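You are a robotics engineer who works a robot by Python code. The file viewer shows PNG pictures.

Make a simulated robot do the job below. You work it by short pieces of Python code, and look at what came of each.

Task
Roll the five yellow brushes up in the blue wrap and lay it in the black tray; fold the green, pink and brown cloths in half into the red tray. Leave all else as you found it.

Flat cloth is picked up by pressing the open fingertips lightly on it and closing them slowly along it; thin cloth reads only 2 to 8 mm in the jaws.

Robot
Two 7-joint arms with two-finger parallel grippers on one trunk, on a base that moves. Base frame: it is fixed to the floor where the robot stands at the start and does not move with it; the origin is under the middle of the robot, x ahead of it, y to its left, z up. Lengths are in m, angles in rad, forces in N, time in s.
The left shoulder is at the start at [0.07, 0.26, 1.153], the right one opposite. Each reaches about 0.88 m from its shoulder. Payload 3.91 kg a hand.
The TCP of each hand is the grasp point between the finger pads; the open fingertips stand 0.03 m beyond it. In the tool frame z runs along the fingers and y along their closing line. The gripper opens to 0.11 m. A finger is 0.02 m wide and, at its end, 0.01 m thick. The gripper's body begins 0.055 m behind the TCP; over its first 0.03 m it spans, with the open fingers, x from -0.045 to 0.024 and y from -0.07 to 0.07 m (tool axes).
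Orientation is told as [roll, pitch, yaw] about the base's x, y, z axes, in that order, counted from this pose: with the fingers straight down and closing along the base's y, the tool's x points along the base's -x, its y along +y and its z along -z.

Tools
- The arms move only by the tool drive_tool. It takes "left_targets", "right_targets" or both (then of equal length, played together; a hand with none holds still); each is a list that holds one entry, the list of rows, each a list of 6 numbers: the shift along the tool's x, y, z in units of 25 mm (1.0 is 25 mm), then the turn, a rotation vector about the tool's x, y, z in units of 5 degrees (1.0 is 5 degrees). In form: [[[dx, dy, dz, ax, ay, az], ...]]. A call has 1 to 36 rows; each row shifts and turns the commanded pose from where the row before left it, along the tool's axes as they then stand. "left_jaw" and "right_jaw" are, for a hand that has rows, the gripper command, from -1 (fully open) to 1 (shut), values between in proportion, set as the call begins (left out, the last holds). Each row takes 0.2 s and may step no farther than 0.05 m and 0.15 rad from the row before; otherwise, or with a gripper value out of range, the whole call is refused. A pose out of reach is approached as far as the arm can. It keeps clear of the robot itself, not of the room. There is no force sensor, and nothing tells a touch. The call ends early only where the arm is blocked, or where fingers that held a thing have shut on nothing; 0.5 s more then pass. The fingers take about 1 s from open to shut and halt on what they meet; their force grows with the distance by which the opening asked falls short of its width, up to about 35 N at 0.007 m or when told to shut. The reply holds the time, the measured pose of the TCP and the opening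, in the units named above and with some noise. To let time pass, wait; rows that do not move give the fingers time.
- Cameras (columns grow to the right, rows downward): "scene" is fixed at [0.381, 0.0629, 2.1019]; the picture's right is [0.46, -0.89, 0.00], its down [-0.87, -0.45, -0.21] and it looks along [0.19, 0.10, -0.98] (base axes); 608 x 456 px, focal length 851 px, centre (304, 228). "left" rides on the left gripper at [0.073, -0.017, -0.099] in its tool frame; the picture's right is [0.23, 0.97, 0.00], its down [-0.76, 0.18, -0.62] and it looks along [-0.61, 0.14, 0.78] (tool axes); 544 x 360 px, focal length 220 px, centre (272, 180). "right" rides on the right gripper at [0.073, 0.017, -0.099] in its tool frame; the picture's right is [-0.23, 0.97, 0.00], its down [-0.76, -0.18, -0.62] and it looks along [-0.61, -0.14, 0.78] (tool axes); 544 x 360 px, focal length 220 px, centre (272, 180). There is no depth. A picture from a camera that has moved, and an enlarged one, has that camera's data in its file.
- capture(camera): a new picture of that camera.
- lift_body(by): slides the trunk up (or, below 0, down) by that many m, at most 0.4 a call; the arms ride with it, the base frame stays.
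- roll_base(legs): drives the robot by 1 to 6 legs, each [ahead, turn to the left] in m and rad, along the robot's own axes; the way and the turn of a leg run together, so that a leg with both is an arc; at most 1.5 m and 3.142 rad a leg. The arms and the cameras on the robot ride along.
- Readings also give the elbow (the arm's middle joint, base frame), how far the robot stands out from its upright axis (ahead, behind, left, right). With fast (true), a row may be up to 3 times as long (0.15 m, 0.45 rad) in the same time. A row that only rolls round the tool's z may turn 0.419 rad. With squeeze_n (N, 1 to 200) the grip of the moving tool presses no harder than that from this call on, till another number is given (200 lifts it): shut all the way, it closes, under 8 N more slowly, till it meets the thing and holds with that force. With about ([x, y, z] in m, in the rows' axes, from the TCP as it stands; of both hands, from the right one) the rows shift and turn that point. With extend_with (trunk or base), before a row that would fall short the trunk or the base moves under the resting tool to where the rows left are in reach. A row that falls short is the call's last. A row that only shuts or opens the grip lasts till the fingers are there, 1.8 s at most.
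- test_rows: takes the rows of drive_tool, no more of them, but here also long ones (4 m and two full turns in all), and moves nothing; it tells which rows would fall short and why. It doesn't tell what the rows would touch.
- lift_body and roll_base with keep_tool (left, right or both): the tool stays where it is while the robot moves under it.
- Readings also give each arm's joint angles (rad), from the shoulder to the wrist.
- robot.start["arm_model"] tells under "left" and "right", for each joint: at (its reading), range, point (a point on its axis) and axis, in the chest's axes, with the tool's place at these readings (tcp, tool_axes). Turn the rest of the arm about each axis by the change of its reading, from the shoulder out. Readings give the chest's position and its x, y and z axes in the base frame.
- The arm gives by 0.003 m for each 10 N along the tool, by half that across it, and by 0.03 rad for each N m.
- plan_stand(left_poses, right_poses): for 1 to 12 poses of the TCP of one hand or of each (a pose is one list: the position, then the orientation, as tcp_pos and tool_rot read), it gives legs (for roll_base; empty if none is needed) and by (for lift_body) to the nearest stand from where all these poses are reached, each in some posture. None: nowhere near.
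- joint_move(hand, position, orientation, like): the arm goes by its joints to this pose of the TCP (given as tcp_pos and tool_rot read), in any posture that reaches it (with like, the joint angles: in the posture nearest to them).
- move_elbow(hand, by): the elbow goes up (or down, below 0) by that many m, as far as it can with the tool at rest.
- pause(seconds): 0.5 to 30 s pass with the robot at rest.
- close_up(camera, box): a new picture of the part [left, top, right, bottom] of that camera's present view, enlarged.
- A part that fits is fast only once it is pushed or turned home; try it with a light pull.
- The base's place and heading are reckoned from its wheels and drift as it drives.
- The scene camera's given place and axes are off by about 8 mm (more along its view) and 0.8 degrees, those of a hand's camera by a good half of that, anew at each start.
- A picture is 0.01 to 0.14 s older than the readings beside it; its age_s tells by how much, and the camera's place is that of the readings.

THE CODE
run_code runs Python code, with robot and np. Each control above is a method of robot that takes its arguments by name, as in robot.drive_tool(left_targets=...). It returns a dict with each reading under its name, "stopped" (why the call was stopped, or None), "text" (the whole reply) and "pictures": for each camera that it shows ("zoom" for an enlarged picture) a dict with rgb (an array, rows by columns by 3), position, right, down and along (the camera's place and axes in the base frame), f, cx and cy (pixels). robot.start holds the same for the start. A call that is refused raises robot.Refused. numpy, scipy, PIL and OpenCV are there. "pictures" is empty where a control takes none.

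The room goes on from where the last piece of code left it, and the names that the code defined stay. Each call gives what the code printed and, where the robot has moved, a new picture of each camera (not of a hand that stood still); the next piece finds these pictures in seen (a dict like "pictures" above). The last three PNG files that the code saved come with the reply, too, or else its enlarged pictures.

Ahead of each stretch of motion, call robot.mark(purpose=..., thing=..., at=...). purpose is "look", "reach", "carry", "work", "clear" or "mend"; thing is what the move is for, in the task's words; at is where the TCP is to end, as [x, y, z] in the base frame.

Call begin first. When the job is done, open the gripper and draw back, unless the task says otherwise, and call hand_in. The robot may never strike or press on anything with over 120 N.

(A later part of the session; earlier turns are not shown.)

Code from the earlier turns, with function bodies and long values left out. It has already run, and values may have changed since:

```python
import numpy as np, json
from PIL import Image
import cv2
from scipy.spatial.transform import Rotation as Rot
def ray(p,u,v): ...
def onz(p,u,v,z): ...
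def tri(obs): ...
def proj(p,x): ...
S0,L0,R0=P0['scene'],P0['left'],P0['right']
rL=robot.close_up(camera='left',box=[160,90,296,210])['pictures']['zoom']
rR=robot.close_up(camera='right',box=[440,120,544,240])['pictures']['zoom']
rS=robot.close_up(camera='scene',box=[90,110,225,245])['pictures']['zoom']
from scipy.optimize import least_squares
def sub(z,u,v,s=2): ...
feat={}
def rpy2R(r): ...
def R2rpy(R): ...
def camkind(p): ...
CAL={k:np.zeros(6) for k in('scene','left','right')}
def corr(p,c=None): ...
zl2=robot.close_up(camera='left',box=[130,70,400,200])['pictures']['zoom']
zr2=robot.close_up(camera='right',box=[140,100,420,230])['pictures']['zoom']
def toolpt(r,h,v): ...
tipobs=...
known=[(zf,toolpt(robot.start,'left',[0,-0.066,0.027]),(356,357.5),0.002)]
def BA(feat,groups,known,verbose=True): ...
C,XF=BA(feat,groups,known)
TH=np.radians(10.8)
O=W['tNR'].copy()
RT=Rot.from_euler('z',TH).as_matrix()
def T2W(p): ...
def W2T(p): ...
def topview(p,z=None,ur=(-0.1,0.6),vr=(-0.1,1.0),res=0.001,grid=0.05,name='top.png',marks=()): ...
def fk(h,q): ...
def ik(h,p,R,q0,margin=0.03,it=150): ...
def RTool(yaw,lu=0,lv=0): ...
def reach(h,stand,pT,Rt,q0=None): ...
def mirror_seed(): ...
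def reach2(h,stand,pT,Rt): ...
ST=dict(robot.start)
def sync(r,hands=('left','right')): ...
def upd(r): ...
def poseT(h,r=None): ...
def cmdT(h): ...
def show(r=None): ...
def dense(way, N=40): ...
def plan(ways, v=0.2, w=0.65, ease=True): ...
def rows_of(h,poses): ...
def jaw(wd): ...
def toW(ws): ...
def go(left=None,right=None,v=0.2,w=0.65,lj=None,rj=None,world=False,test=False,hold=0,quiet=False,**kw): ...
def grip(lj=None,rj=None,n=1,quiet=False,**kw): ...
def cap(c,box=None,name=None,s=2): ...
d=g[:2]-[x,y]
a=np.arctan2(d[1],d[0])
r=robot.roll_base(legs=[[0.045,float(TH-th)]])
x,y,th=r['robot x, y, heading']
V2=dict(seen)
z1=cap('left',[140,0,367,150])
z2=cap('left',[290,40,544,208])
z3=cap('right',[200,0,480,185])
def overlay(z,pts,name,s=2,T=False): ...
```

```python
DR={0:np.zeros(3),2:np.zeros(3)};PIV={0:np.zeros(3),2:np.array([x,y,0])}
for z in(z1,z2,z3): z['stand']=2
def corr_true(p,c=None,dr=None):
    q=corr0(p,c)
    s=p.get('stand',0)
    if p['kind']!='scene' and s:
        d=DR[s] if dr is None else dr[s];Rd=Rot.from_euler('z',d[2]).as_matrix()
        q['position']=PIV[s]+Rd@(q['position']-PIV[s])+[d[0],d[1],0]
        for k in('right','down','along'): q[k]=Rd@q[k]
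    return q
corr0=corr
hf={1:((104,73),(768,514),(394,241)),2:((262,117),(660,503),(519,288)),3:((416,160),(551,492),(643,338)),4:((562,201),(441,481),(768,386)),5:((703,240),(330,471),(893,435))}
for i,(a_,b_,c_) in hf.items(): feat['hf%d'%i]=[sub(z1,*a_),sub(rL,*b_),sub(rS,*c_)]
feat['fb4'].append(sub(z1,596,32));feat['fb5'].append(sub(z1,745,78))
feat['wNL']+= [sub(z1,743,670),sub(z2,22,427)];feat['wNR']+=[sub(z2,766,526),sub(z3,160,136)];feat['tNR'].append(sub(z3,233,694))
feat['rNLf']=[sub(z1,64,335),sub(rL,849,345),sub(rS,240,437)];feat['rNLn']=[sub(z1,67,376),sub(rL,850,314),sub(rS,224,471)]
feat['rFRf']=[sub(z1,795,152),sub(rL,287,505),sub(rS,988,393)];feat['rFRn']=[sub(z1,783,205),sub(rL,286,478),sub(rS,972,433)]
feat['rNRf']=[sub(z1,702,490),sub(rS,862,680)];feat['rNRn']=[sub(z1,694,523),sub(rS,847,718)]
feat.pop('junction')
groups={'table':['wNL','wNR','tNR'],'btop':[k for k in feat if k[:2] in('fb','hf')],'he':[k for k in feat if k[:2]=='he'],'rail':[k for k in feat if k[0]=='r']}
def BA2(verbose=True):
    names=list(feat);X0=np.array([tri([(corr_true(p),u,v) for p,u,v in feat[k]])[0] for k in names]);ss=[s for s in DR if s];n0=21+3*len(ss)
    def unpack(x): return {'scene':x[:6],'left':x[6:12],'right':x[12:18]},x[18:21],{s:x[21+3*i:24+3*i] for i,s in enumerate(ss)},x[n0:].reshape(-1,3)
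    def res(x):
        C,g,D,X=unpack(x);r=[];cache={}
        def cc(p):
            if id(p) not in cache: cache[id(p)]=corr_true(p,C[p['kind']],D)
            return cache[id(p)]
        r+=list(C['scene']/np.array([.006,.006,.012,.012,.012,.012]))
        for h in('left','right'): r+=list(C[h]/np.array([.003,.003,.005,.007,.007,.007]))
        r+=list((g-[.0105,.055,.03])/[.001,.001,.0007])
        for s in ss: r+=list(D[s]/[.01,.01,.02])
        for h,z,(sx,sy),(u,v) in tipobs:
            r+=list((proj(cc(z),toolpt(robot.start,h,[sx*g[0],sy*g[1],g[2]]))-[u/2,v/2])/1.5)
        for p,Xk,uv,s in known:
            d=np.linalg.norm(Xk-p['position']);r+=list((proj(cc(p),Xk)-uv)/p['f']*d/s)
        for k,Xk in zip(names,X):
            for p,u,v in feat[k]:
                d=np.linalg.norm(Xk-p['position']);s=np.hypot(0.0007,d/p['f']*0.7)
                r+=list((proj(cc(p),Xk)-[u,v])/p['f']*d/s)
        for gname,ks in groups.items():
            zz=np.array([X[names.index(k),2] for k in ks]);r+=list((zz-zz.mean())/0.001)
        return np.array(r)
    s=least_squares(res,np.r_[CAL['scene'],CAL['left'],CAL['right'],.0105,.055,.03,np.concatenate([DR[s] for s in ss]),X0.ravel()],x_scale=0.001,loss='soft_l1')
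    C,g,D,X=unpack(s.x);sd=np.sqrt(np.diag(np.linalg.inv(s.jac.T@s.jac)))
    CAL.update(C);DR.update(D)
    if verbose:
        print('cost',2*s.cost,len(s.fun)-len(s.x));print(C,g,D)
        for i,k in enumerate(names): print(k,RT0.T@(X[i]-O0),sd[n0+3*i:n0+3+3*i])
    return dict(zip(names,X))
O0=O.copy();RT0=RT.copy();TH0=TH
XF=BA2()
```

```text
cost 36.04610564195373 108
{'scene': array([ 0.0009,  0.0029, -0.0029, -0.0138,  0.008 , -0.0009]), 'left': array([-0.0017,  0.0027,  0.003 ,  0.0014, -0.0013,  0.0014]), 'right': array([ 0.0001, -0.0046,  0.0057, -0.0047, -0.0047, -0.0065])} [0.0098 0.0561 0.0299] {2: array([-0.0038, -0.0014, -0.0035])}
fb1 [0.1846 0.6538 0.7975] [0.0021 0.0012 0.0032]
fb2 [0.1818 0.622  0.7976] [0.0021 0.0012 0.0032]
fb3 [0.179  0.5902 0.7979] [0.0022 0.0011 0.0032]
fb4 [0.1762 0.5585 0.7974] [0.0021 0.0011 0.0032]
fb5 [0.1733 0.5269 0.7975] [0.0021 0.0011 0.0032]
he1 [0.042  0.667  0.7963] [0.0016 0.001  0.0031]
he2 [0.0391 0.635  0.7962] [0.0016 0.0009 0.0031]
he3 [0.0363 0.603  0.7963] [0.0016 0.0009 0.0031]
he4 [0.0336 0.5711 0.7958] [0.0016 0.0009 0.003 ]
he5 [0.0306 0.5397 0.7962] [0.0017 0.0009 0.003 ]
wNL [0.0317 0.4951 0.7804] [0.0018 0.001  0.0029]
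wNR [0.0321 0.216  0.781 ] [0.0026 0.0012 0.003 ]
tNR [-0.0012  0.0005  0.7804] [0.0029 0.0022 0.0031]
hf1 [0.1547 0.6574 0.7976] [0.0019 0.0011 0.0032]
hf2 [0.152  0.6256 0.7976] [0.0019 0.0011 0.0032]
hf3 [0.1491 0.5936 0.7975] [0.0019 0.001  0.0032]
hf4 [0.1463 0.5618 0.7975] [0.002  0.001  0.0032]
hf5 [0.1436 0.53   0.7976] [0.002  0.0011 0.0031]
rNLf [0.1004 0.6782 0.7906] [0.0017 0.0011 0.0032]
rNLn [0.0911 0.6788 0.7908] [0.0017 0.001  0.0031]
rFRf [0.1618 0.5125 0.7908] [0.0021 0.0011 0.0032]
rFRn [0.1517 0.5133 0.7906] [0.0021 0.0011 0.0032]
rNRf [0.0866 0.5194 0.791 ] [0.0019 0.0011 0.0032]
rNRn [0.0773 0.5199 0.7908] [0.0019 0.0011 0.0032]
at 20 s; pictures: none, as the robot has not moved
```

```python
CUR=2
def set_frame():
    global O,RT,TH
    d=DR[CUR];Rd=Rot.from_euler('z',d[2]).as_matrix()
    O=PIV[CUR]+Rd.T@(O0-PIV[CUR]-[d[0],d[1],0]);RT=Rd.T@RT0;TH=TH0-d[2]
def corr(p,c=None):
    # camera in the told frame of the present stand
    q=corr_true(p) if (p['kind']=='scene' or p.get('stand',CUR)!=CUR) else None
    if q is None: return corr0(p)
    d=DR[CUR];Rd=Rot.from_euler('z',d[2]).as_matrix()
    q['position']=PIV[CUR]+Rd.T@(q['position']-PIV[CUR]-[d[0],d[1],0])
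    for k in('right','down','along'): q[k]=Rd.T@q[k]
    return q
_corr0_src=corr0
def corr0(p,c=None):
    c=CAL[p['kind']] if c is None else c
    A=np.array([p['right'],p['down'],p['along']]).T
    U,_,Vt=np.linalg.svd(A);A=U@Vt
    A2=A@Rot.from_rotvec(c[3:]).as_matrix()
    q=dict(p);q['position']=np.array(p['position'])+A@c[:3];q['right'],q['down'],q['along']=A2.T
    return q
for p in (L0,R0,rL,rR,zl2,zr2): p['stand']=0
for k in('left','right'): V2[k]['stand']=2
set_frame();ZT=0.780
_cap=cap
def cap(c,box=None,name=None,s=2):
    p=_cap(c,box,name,s);p['stand']=CUR;return p
def XT(): return {k:RT0.T@(v-O0) for k,v in XF.items()}
def pT(p,u,v,z=None,s=1): return W2T(onz(corr(p),u/s,v/s,ZT if z is None else z))
def triT(obs):
    x,r=tri([(corr(p),u,v) for p,u,v in obs]);return W2T(x),r
def mark(purpose,thing,at): robot.mark(purpose=purpose,thing=thing,at=[float(x) for x in T2W(at)])
print('width',pT(z1,532,215,0.796,2)-pT(z1,589,222,0.796,2),pT(z1,387,150,0.796,2)-pT(z1,452,158,0.796,2))
mark('reach','yellow brushes',[0.124,0.5637,0.822])
go(left=[((0.124,0.5637,0.865),RTool(175))],lj=0.086,v=0.15)
z4=cap('left',[120,0,460,225]);overlay(z4,XT(),'a',T=True)
```

```text
width [-0.0005  0.0127  0.    ] [-0.0006  0.0139  0.    ]
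t 21.1 stopped None chest z 1.1537
  left T [0.1239 0.5641 0.8651] rpy [  0.1  -0.1 175. ] w 0.086 err mm [-0.1  0.4  0.1] 0.2 deg q [ 1.89  0.23 -2.13  2.1  -1.01  0.04  0.13]
  right T [0.0596 0.1626 0.9997] rpy [ -0.   -0.1 -89.8] w 0.11 err mm [-0.2 -0.5 -0.1] 0.0 deg q [ 2.39  0.71 -2.23  2.49 -1.06  0.31 -1.48]
at 21 s; pictures: scene, left, a.png
```

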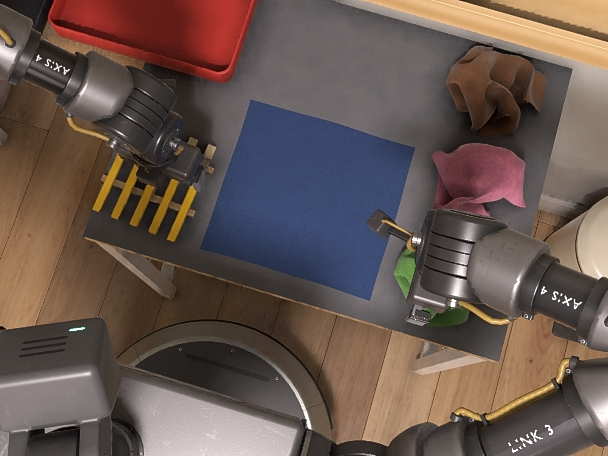

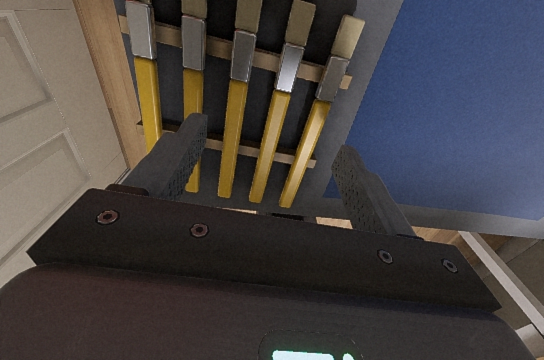

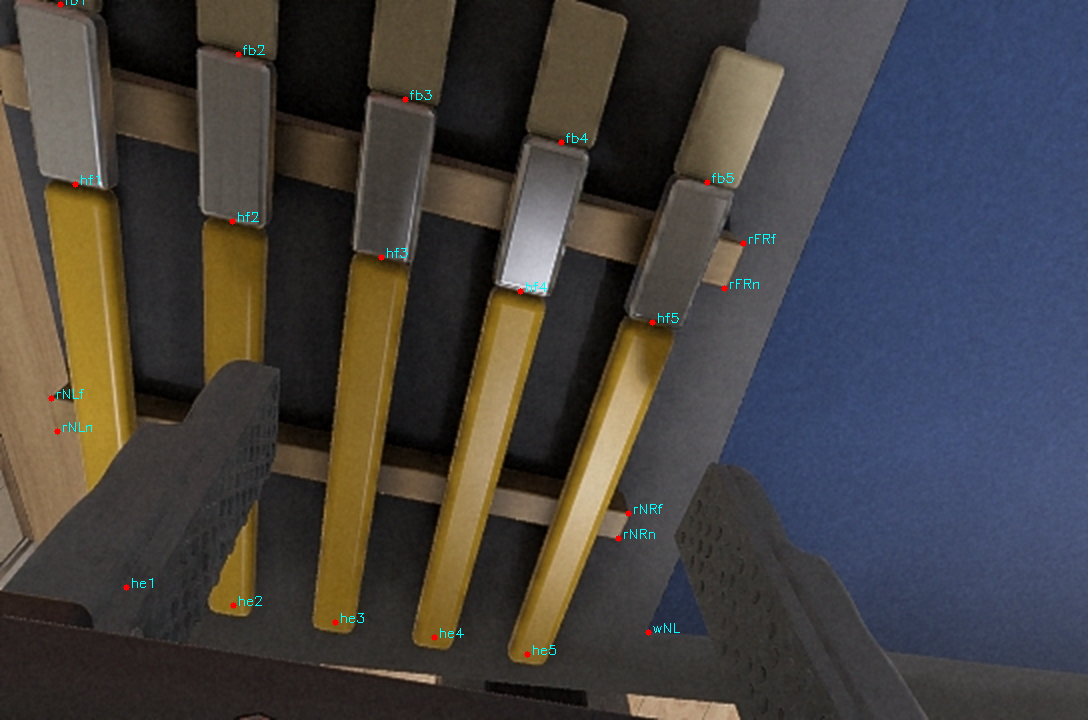

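```python
for k,uv in dict(rFRf=(744,243),rFRn=(724,288),rNRf=(629,512),rNRn=(618,538),rNLf=(51,398),wNL=(648,632),hf1=(77,182),hf2=(233,221),hf3=(382,256),hf4=(521,290),hf5=(652,320),fb2=(237,54),fb3=(403,99),fb4=(558,141),fb5=(705,181)).items(): feat[k].append(sub(z4,*uv))
XF=BA2();set_frame();show()
```

```text
cost 38.454613621186375 138
{'scene': array([ 0.0011,  0.0031, -0.003 , -0.0138,  0.0081, -0.0004]), 'left': array([-0.0016,  0.0028,  0.0034,  0.0026, -0.0017,  0.0015]), 'right': array([ 0.0002, -0.0045,  0.0061, -0.0037, -0.0053, -0.0067])} [0.0098 0.0559 0.0298] {2: array([-0.0036, -0.0014, -0.0042])}
fb1 [0.1849 0.6537 0.7966] [0.0018 0.0012 0.0027]
fb2 [0.1819 0.622  0.7968] [0.0018 0.0011 0.0026]
fb3 [0.1792 0.5901 0.797 ] [0.0018 0.001  0.0026]
fb4 [0.1764 0.5584 0.7965] [0.0018 0.001  0.0026]
fb5 [0.1735 0.5267 0.7965] [0.0018 0.001  0.0026]
he1 [0.0421 0.6669 0.7957] [0.0014 0.0009 0.0027]
he2 [0.0392 0.6349 0.7955] [0.0014 0.0008 0.0027]
he3 [0.0364 0.6029 0.7956] [0.0015 0.0008 0.0027]
he4 [0.0337 0.571  0.7952] [0.0015 0.0008 0.0025]
he5 [0.0307 0.5395 0.7956] [0.0015 0.0008 0.0025]
wNL [0.0318 0.495  0.7798] [0.0016 0.0008 0.0025]
wNR [0.0321 0.2158 0.7804] [0.0023 0.001  0.0026]
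tNR [-0.0014  0.0003  0.7798] [0.0027 0.0019 0.0027]
hf1 [0.1551 0.6573 0.7965] [0.0016 0.001  0.0026]
hf2 [0.1523 0.6254 0.7967] [0.0016 0.001  0.0026]
hf3 [0.1494 0.5934 0.7966] [0.0017 0.0009 0.0026]
hf4 [0.1465 0.5615 0.7967] [0.0017 0.0009 0.0026]
hf5 [0.1439 0.5297 0.7967] [0.0018 0.0009 0.0026]
rNLf [0.1006 0.6782 0.7898] [0.0015 0.001  0.0026]
rNLn [0.0913 0.6787 0.79  ] [0.0015 0.0009 0.0027]
rFRf [0.162  0.5122 0.7901] [0.0019 0.001  0.0026]
rFRn [0.1518 0.513  0.7899] [0.0018 0.001  0.0026]
rNRf [0.0868 0.519  0.7903] [0.0017 0.0009 0.0026]
rNRn [0.0774 0.5196 0.7901] [0.0017 0.0009 0.0026]
t 21.1 stopped None chest z 1.1537
  left T [0.1242 0.5638 0.8651] rpy [  0.1  -0.1 175. ] w 0.086 err mm [-0.1  0.4  0.1] 0.2 deg q [ 1.89  0.23 -2.13  2.1  -1.01  0.04  0.13]
  right T [0.0597 0.1624 0.9997] rpy [  0.   -0.1 -89.8] w 0.11 err mm [-0.2 -0.5 -0.1] 0.0 deg q [ 2.39  0.71 -2.23  2.49 -1.06  0.31 -1.48]
at 21 s; pictures: none, as the robot has not moved
```

```python
ZT=0.7798
go(left=[((0.124,0.5635,0.8195),RTool(175))],v=0.08)
grip(lj=0,squeeze_n=7)
z5=cap('left',[120,0,460,225],'a')
```

```text
t 22.3 stopped None chest z 1.1537
  left T [0.1237 0.5636 0.8191] rpy [  0.1  -0.1 175. ] w 0.086 err mm [-0.3  0.1 -0.4] 0.2 deg q [ 1.78  0.22 -2.17  2.05 -0.99 -0.05  0.09]
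  right T [0.0598 0.1624 0.9997] rpy [  0.   -0.1 -89.8] w 0.11 err mm [-0.1 -0.5 -0.1] 0.0 deg q [ 2.39  0.71 -2.23  2.49 -1.06  0.31 -1.48]
t 27.5 stopped None chest z 1.1537
  left T [0.1243 0.5632 0.8195] rpy [  0.1  -0.2 174.8] w 0.0428 err mm [ 0.3 -0.3  0. ] 0.3 deg q [ 1.78  0.22 -2.16  2.04 -0.99 -0.04  0.09]
  right T [0.0598 0.1624 0.9996] rpy [  0.   -0.1 -89.8] w 0.11 err mm [-0.1 -0.5 -0.2] 0.0 deg q [ 2.39  0.71 -2.23  2.49 -1.06  0.31 -1.48]
at 28 s; pictures: scene, left, a.png
```

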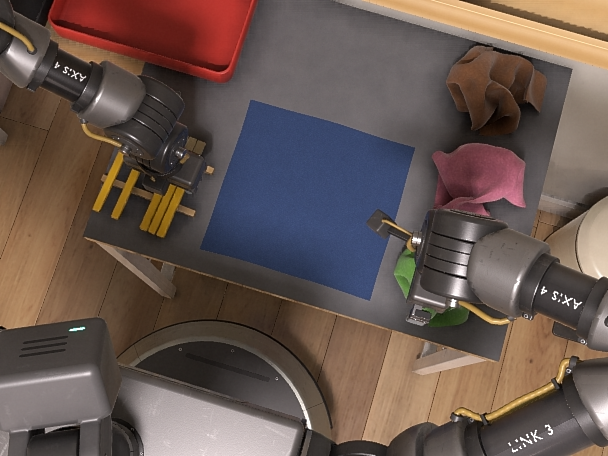

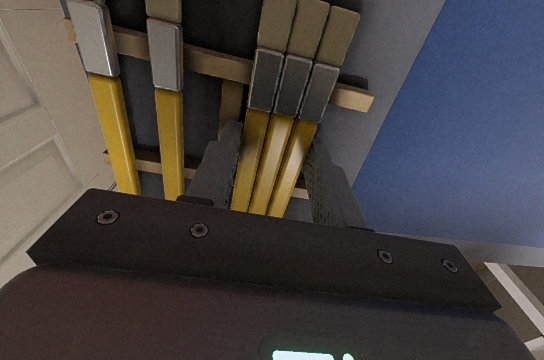

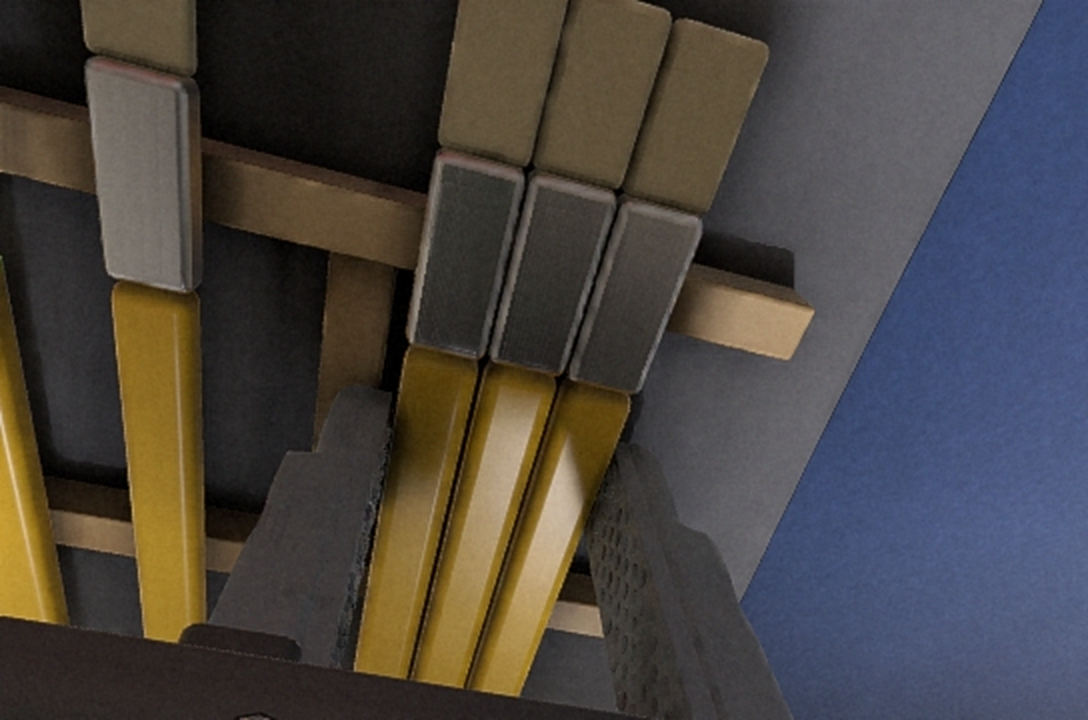

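```python
Sn=cap('scene');
print([pT(Sn,*uv) for uv in((251,100),(414.5,148),(201,248),(370,300))])
mark('carry','yellow brushes',[0.185,0.363,0.813])
way=[((0.124,0.5635,0.85),RTool(175)),((0.135,0.53,0.868),RTool(190)),((0.175,0.39,0.862),RTool(260)),((0.185,0.363,0.835),RTool(270))]
go(left=way,test=True)
go(left=way,v=[0.08,0.15,0.18,0.12],lj=0,squeeze_n=12)
z6=cap('left',[120,0,460,225],'a')
```

```text
[array([0.2917, 0.4916, 0.7798]), array([0.2901, 0.2135, 0.7798]), array([0.034 , 0.4937, 0.7798]), array([0.0314, 0.2155, 0.7798])]
15 rows: every row is in reach
t 33.9 stopped None chest z 1.154
  left T [0.1851 0.363  0.8349] rpy [ -0.2  -0.1 -90. ] w 0.0424 err mm [ 0.1  0.  -0.1] 0.3 deg q [ 1.66 -0.25 -1.94  1.31 -1.21  0.19  1.58]
  right T [0.0597 0.1624 0.9997] rpy [  0.   -0.1 -89.8] w 0.11 err mm [-0.2 -0.5 -0.1] 0.0 deg q [ 2.39  0.71 -2.23  2.49 -1.06  0.31 -1.48]
at 34 s; pictures: scene, left, a.png
```

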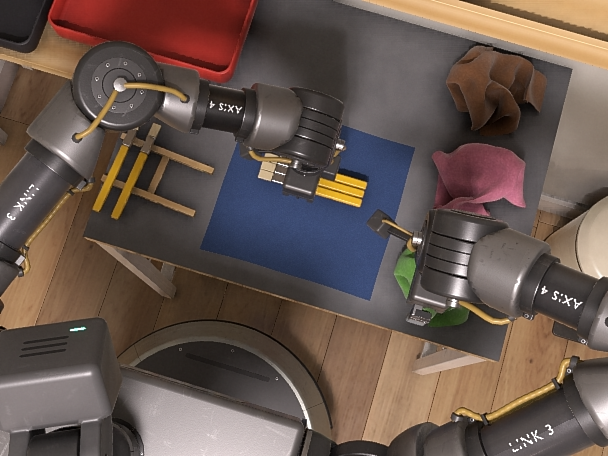

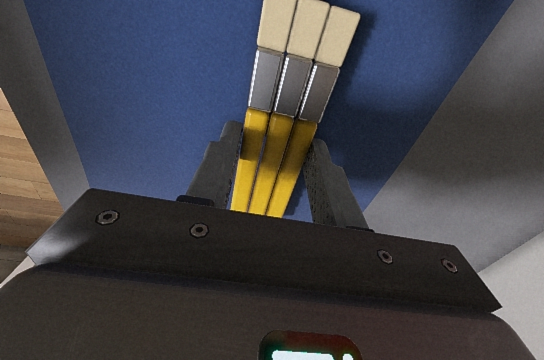

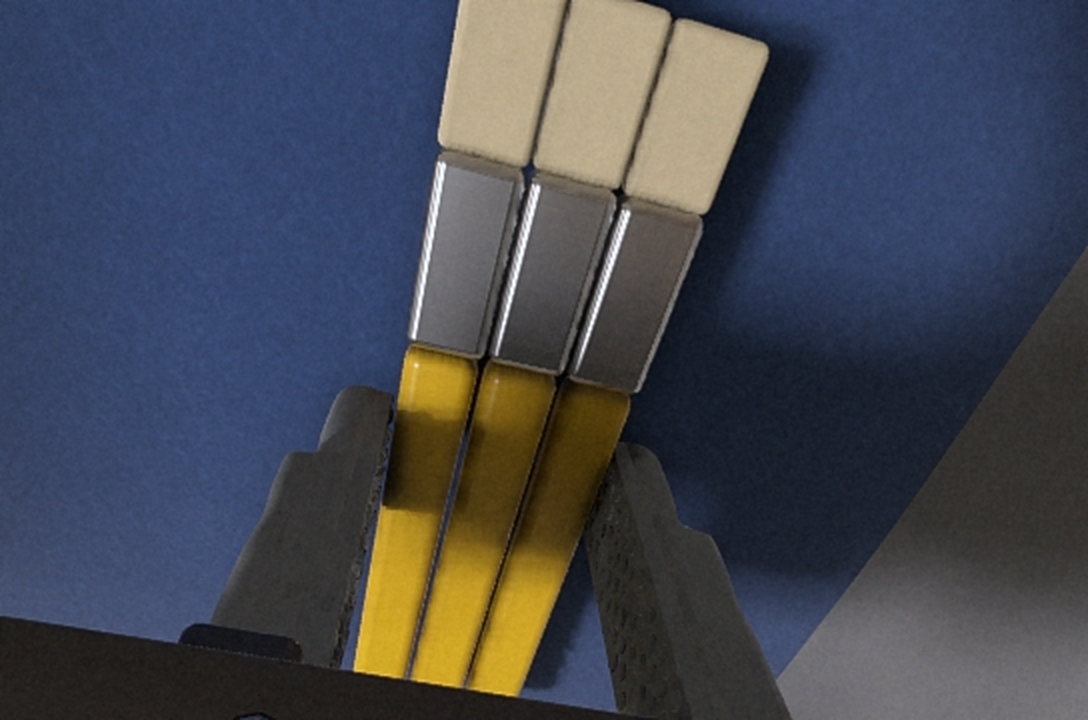

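```python
go(left=[((0.185,0.3615,0.8125),RTool(270))],v=0.06)
mark('clear','yellow brushes',[0.185,0.3615,0.85])
grip(lj=0.055,squeeze_n=200)
mark('reach','yellow brushes',[0.1308,0.6427,0.8195])
way=[((0.185,0.363,0.845),RTool(270)),((0.175,0.42,0.87),RTool(255)),((0.135,0.62,0.875),RTool(183)),((0.1308,0.6427,0.85),RTool(174.8))]
go(left=way,v=[0.1,0.18,0.22,0.12],w=0.7)
z7=cap('left',[120,0,460,225]);overlay(z7,XT(),'a',T=True)
topview(cap('scene'),ur=(-0.02,0.36),vr=(0.15,0.72),res=0.0005)
```

```text
t 37.3 stopped None chest z 1.154
  left T [0.1847 0.3612 0.8128] rpy [ -0.2  -0.1 -90.2] w 0.0424 err mm [-0.3 -0.3  0.3] 0.3 deg q [ 1.62 -0.26 -1.97  1.28 -1.19  0.16  1.56]
  right T [0.0598 0.1623 0.9996] rpy [  0.   -0.1 -89.8] w 0.11 err mm [-0.1 -0.6 -0.2] 0.0 deg q [ 2.39  0.71 -2.23  2.49 -1.06  0.31 -1.48]
t 38.0 stopped None chest z 1.154
  left T [0.1847 0.3608 0.8123] rpy [ -0.2  -0.1 -90.2] w 0.0544 err mm [-0.3 -0.7 -0.2] 0.3 deg q [ 1.62 -0.26 -1.97  1.28 -1.19  0.16  1.56]
  right T [0.0598 0.1622 0.9996] rpy [  0.   -0.1 -89.8] w 0.11 err mm [-0.1 -0.7 -0.2] 0.0 deg q [ 2.39  0.71 -2.23  2.49 -1.06  0.31 -1.48]
t 41.5 stopped None chest z 1.1529
  left T [0.1301 0.6423 0.8509] rpy [  0.    0.  174.8] w 0.0544 err mm [-0.7 -0.4  0.9] 0.0 deg q [ 1.86  0.44 -2.17  2.14 -1.03 -0.02 -0.05]
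  right T [0.0597 0.1622 0.9997] rpy [  0.   -0.1 -89.8] w 0.11 err mm [-0.2 -0.7 -0.1] 0.0 deg q [ 2.4   0.71 -2.23  2.49 -1.06  0.31 -1.48]
at 42 s; pictures: scene, left, a.png, top.png
```

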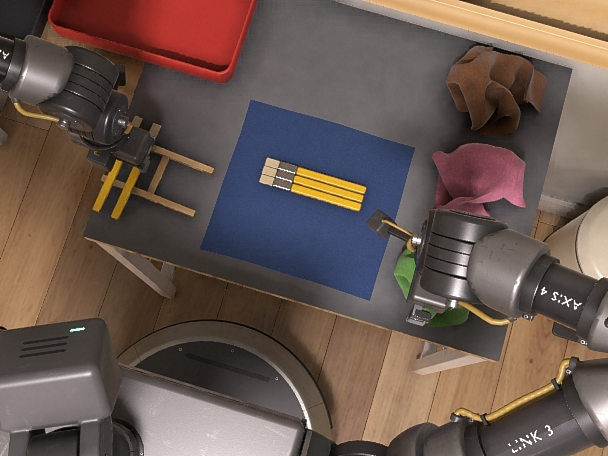

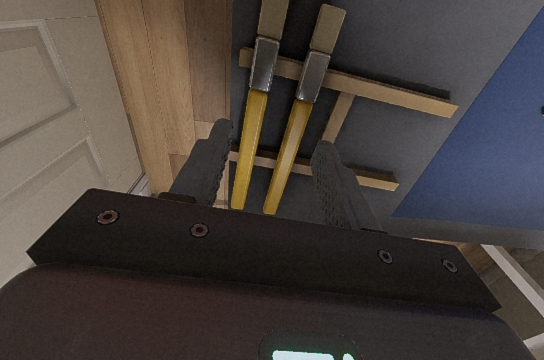

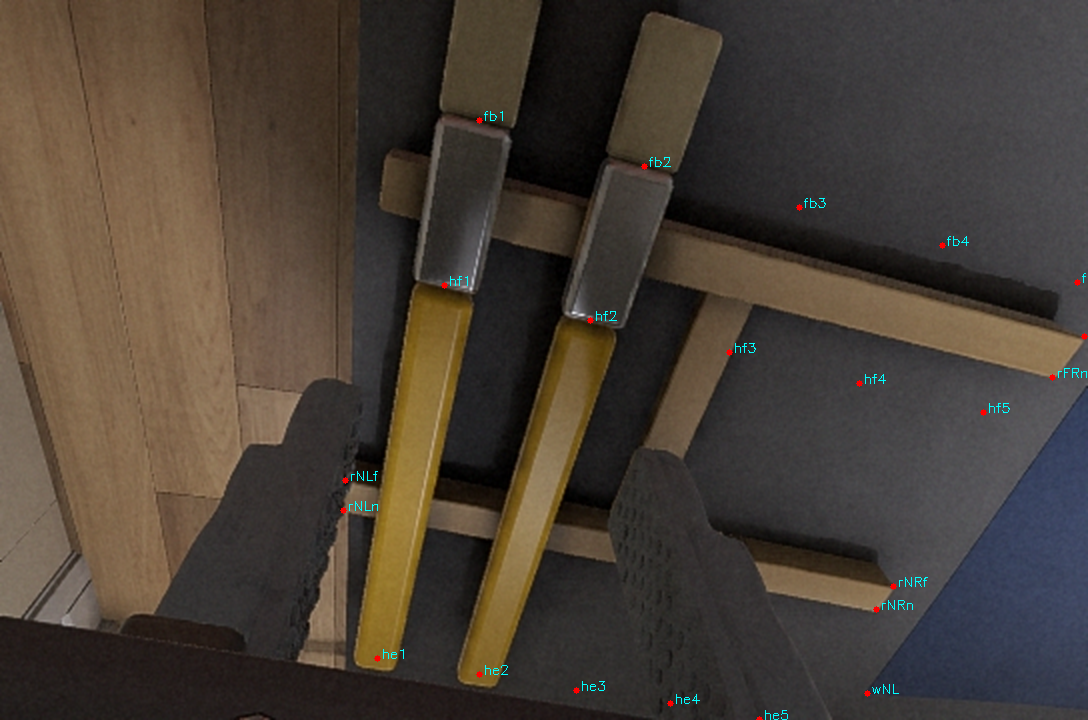

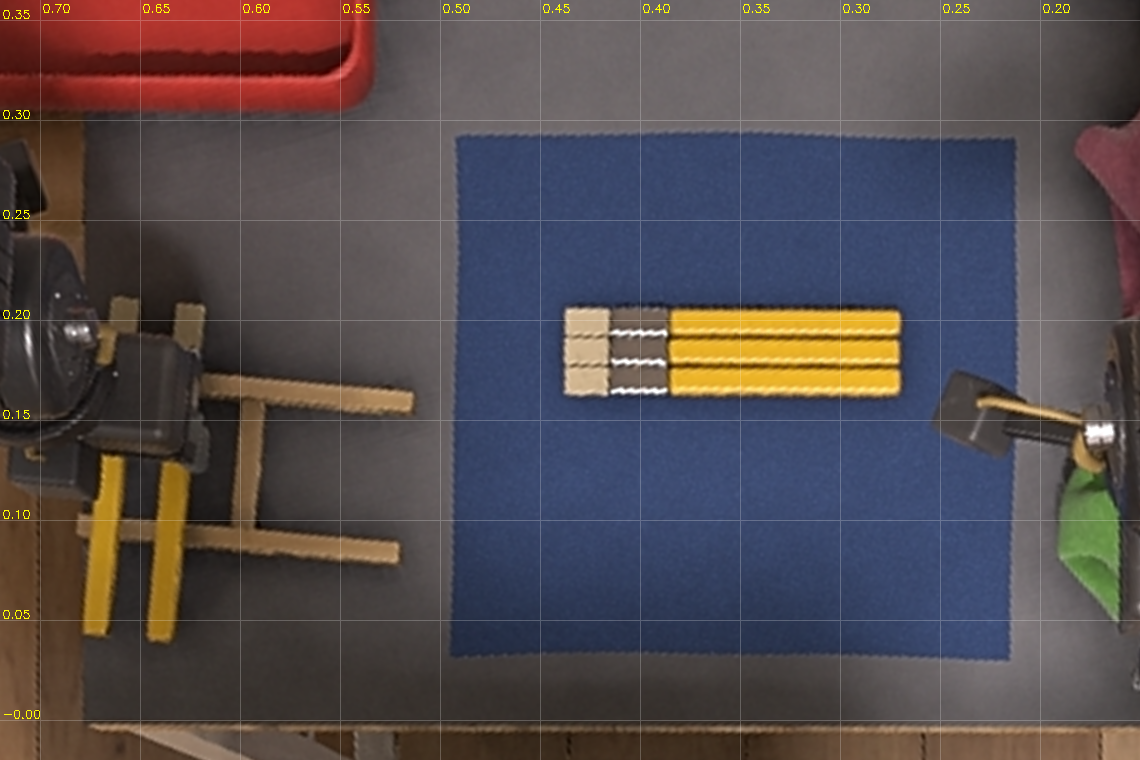

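```python
go(left=[((0.131,0.6429,0.8198),RTool(174.8))],v=0.08,quiet=True)
grip(lj=0,squeeze_n=9)
assert 0.025<ST['left_gripper_width']<0.032
mark('carry','yellow brushes',[0.185,0.3615,0.8205])
way=[((0.131,0.6429,0.85),RTool(175)),((0.14,0.60,0.87),RTool(188)),((0.178,0.39,0.866),RTool(262)),((0.185,0.3615,0.84),RTool(270)),((0.185,0.3615,0.8208),RTool(270))]
go(left=way,v=[0.08,0.15,0.2,0.12,0.05],lj=0,squeeze_n=12)
z6=cap('left',[120,0,460,225],'a')
```

```text
t 47.8 stopped None chest z 1.1529
  left T [0.1309 0.6425 0.8207] rpy [  0.   -0.1 174.8] w 0.0282 err mm [-0.1 -0.4  0.9] 0.1 deg q [ 1.79  0.44 -2.19  2.1  -1.02 -0.08 -0.08]
  right T [0.0598 0.1624 0.9997] rpy [  0.   -0.1 -89.8] w 0.11 err mm [-0.1 -0.5 -0.1] 0.0 deg q [ 2.4   0.71 -2.23  2.49 -1.06  0.31 -1.48]
t 52.0 stopped None chest z 1.1531
  left T [0.1849 0.3608 0.8214] rpy [ -0.2   0.2 -90.2] w 0.028 err mm [-0.1 -0.7  0.6] 0.4 deg q [ 1.64 -0.27 -1.97  1.29 -1.19  0.18  1.57]
  right T [0.06   0.1624 0.9996] rpy [  0.   -0.1 -89.8] w 0.11 err mm [ 0.1 -0.5 -0.2] 0.0 deg q [ 2.4   0.71 -2.23  2.49 -1.06  0.31 -1.48]
at 52 s; pictures: scene, left, a.png
```

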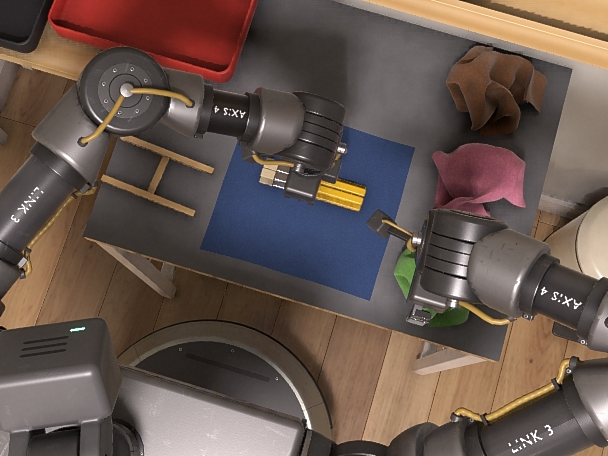

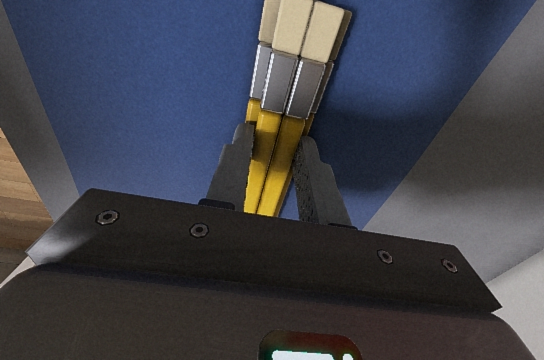

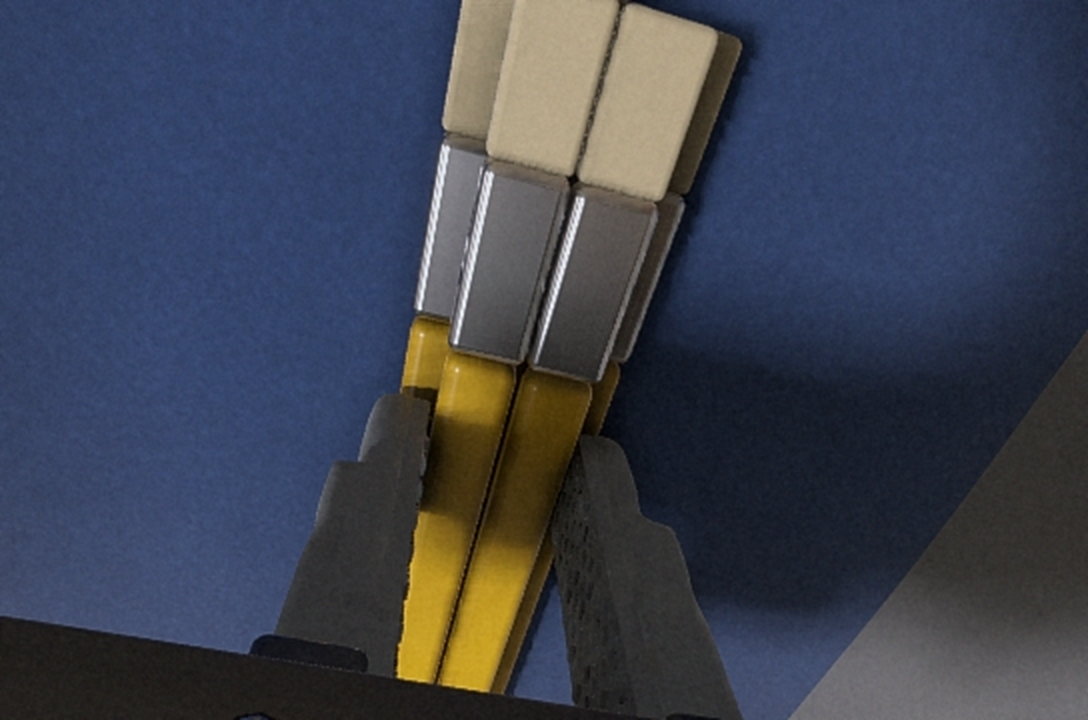

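```python
mark('clear','yellow brushes',[0.185,0.3615,0.85])
grip(lj=0.04,squeeze_n=200,quiet=True)
Rm=RTool(-90)
mark('reach','blue wrap',[0.262,0.445,0.81])
L=[((0.185,0.363,0.845),Rm),((0.24,0.43,0.85),Rm),((0.262,0.445,0.83),Rm),((0.262,0.445,0.816),Rm)]
Rr=[((0.10,0.18,0.975),Rm),((0.235,0.245,0.875),Rm),((0.262,0.26,0.83),Rm),((0.262,0.26,0.816),Rm)]
go(left=L,right=Rr,test=True)
go(left=L,right=Rr,v=[0.12,0.2,0.12,0.05],lj=0.04,rj=0.04)
za=cap('left',[120,0,460,225],'a');zb=cap('right',[84,0,424,225],'b')
```

```text
9 rows: every row is in reach
t 56.4 stopped None chest z 1.1513
  left T [0.2616 0.4445 0.8161] rpy [ -0.3   0.2 -90.2] w 0.04 err mm [-0.4 -0.5  0.1] 0.4 deg q [ 1.66 -0.12 -2.07  1.19 -1.13  0.27  1.34]
  right T [0.2624 0.26   0.8156] rpy [ -0.1  -0.1 -89.9] w 0.04 err mm [ 0.4  0.  -0.4] 0.2 deg q [ 1.75  0.3  -2.2   1.55 -1.    0.19 -1.89]
at 56 s; pictures: scene, right, left, a.png, b.png
```

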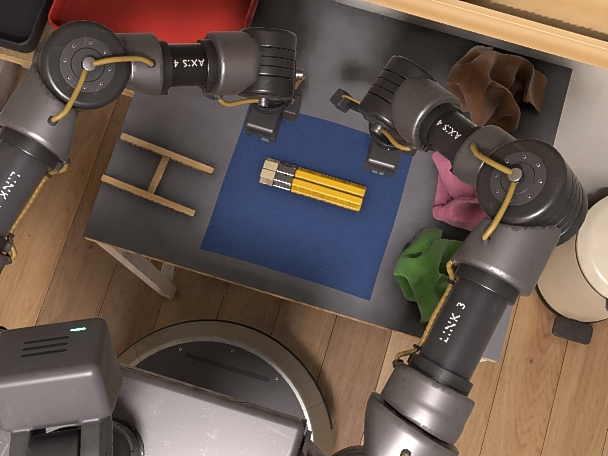

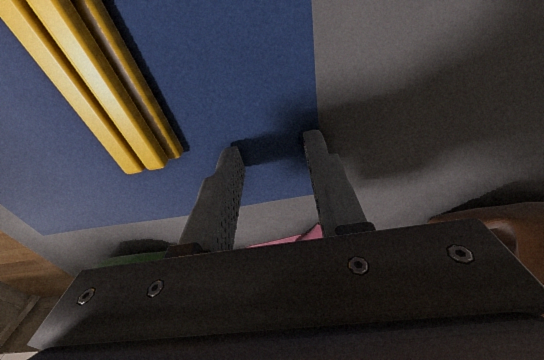

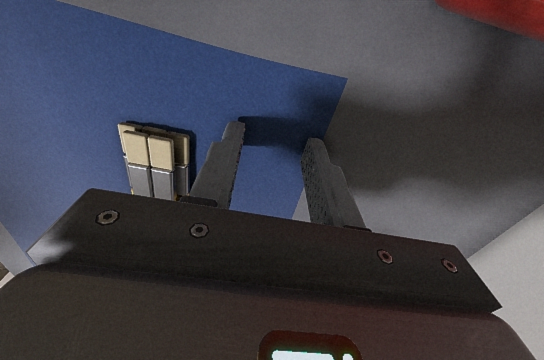

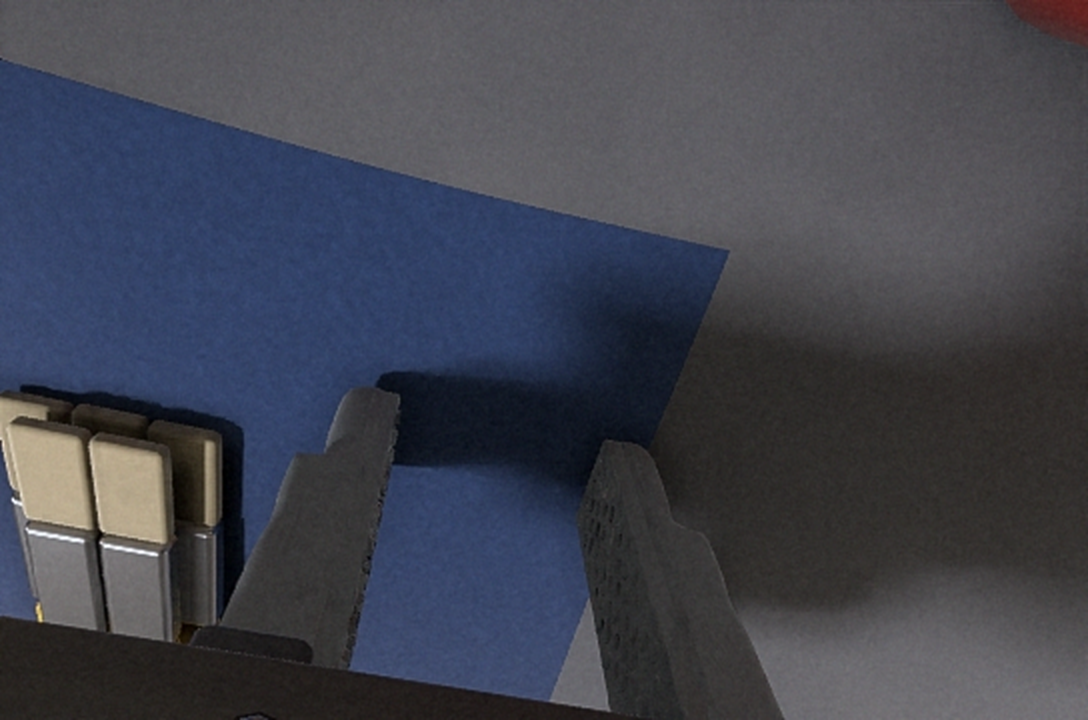

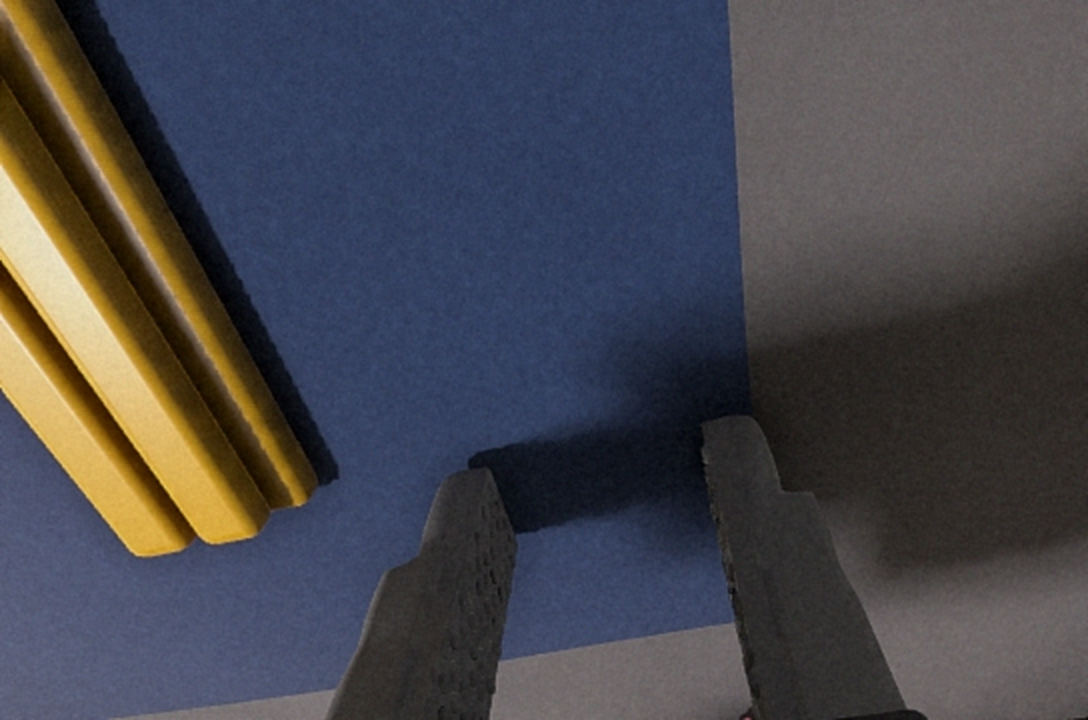

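```python
go(left=[((0.262,0.445,0.8085),Rm)],right=[((0.262,0.26,0.8085),Rm)],v=0.02)
za=cap('left',[190,80,370,200],'a');zb=cap('right',[190,80,370,200],'b')
```

```text
t 57.3 stopped None chest z 1.1516
  left T [0.2616 0.4444 0.8107] rpy [  0.    0.1 -90.2] w 0.04 err mm [-0.4 -0.6  2.2] 0.2 deg q [ 1.65 -0.12 -2.07  1.18 -1.12  0.26  1.34]
  right T [0.2618 0.2597 0.8111] rpy [  0.    0.  -89.9] w 0.04 err mm [-0.2 -0.3  2.6] 0.1 deg q [ 1.74  0.29 -2.2   1.54 -0.99  0.18 -1.89]
at 57 s; pictures: scene, right, left, a.png, b.png
```

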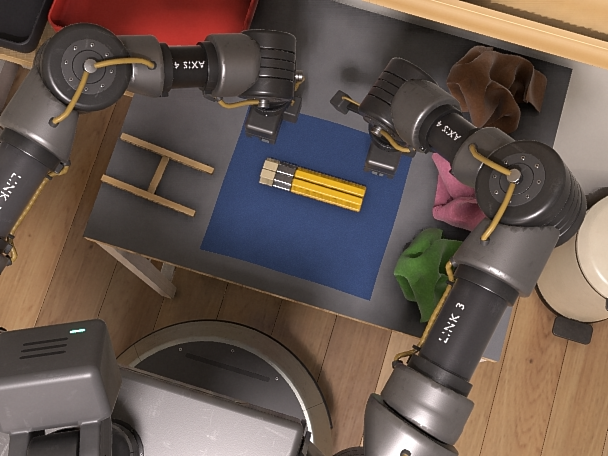

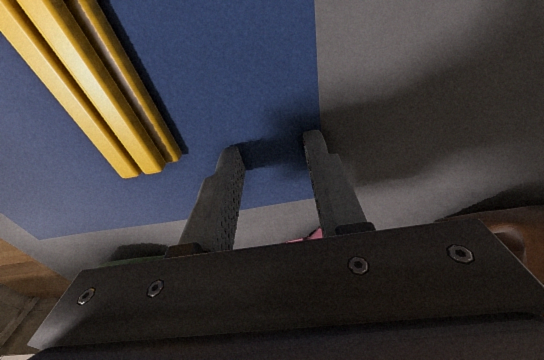

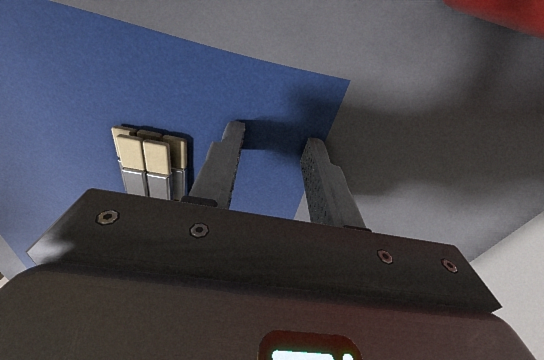

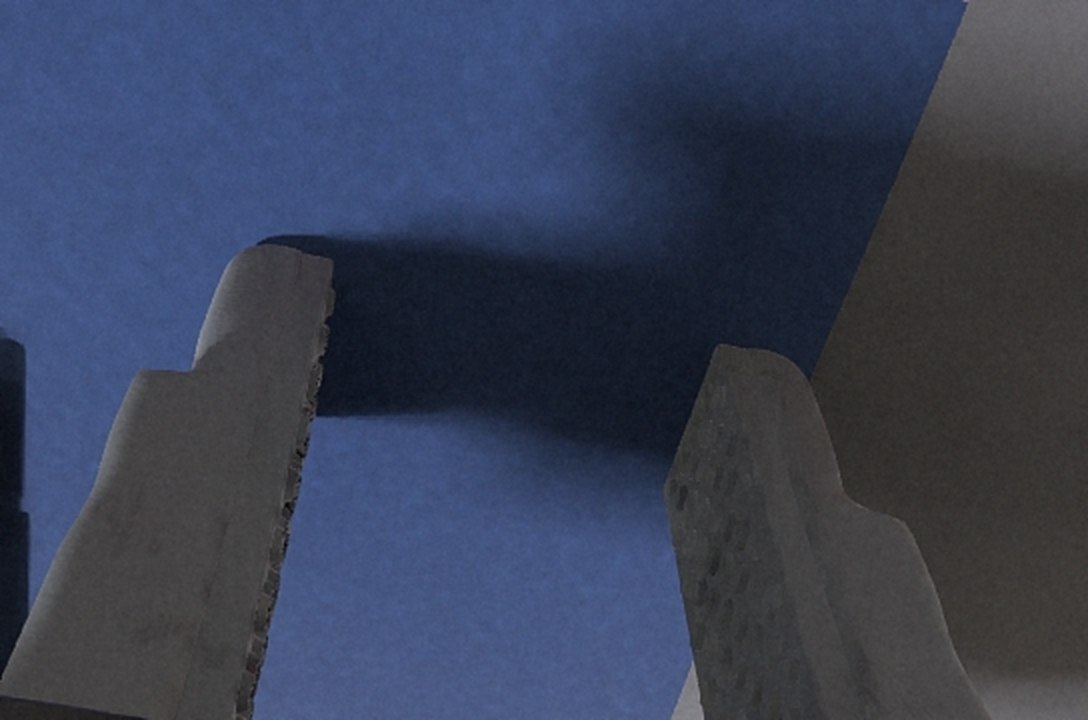

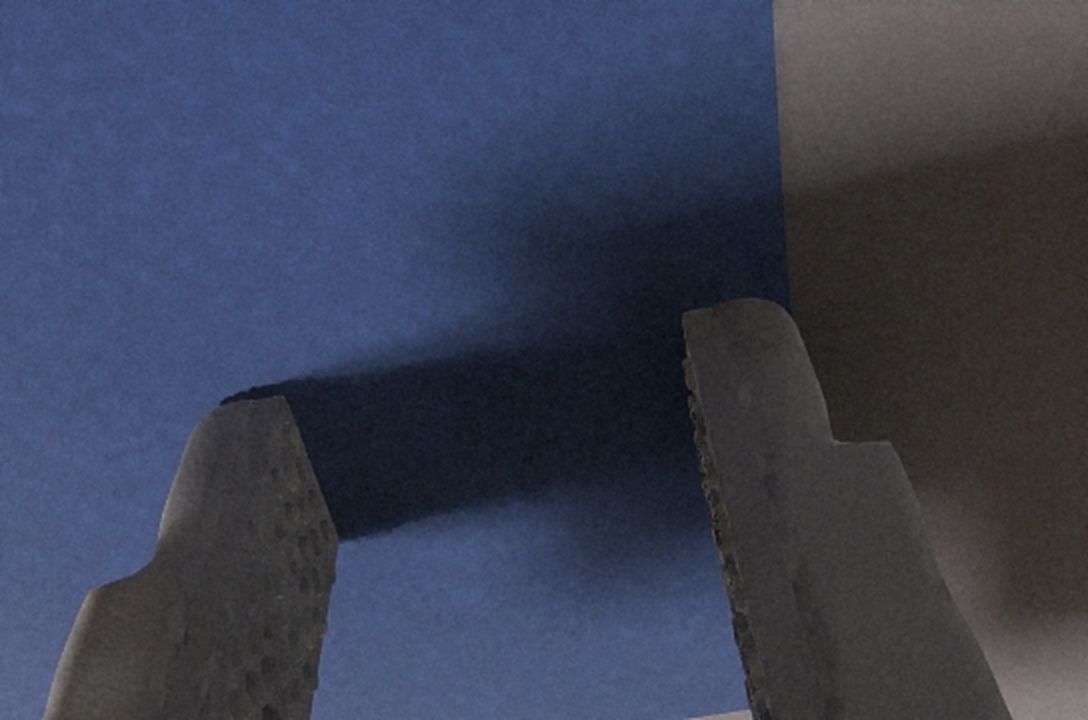

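```python
mark('work','blue wrap',[0.262,0.445,0.8097])
go(left=[((0.262,0.445,0.8097),Rm)],right=[((0.262,0.26,0.8097),Rm)],v=0.02,lj=0,rj=0,squeeze_n=7.5,hold=14)
za=cap('left',[120,0,460,225],'a');zb=cap('right',[84,0,424,225],'b')
```

```text
t 61.0 stopped None chest z 1.1513
  left T [0.2608 0.4449 0.8108] rpy [  0.    0.  -90.2] w 0.0018 err mm [-1.2 -0.1  1.1] 0.2 deg q [ 1.65 -0.12 -2.06  1.19 -1.12  0.25  1.34]
  right T [0.2616 0.26   0.8111] rpy [  0.    0.1 -89.8] w 0.002 err mm [-0.4 -0.   1.4] 0.2 deg q [ 1.74  0.3  -2.2   1.54 -0.99  0.18 -1.89]
at 61 s; pictures: scene, right, left, a.png, b.png
```

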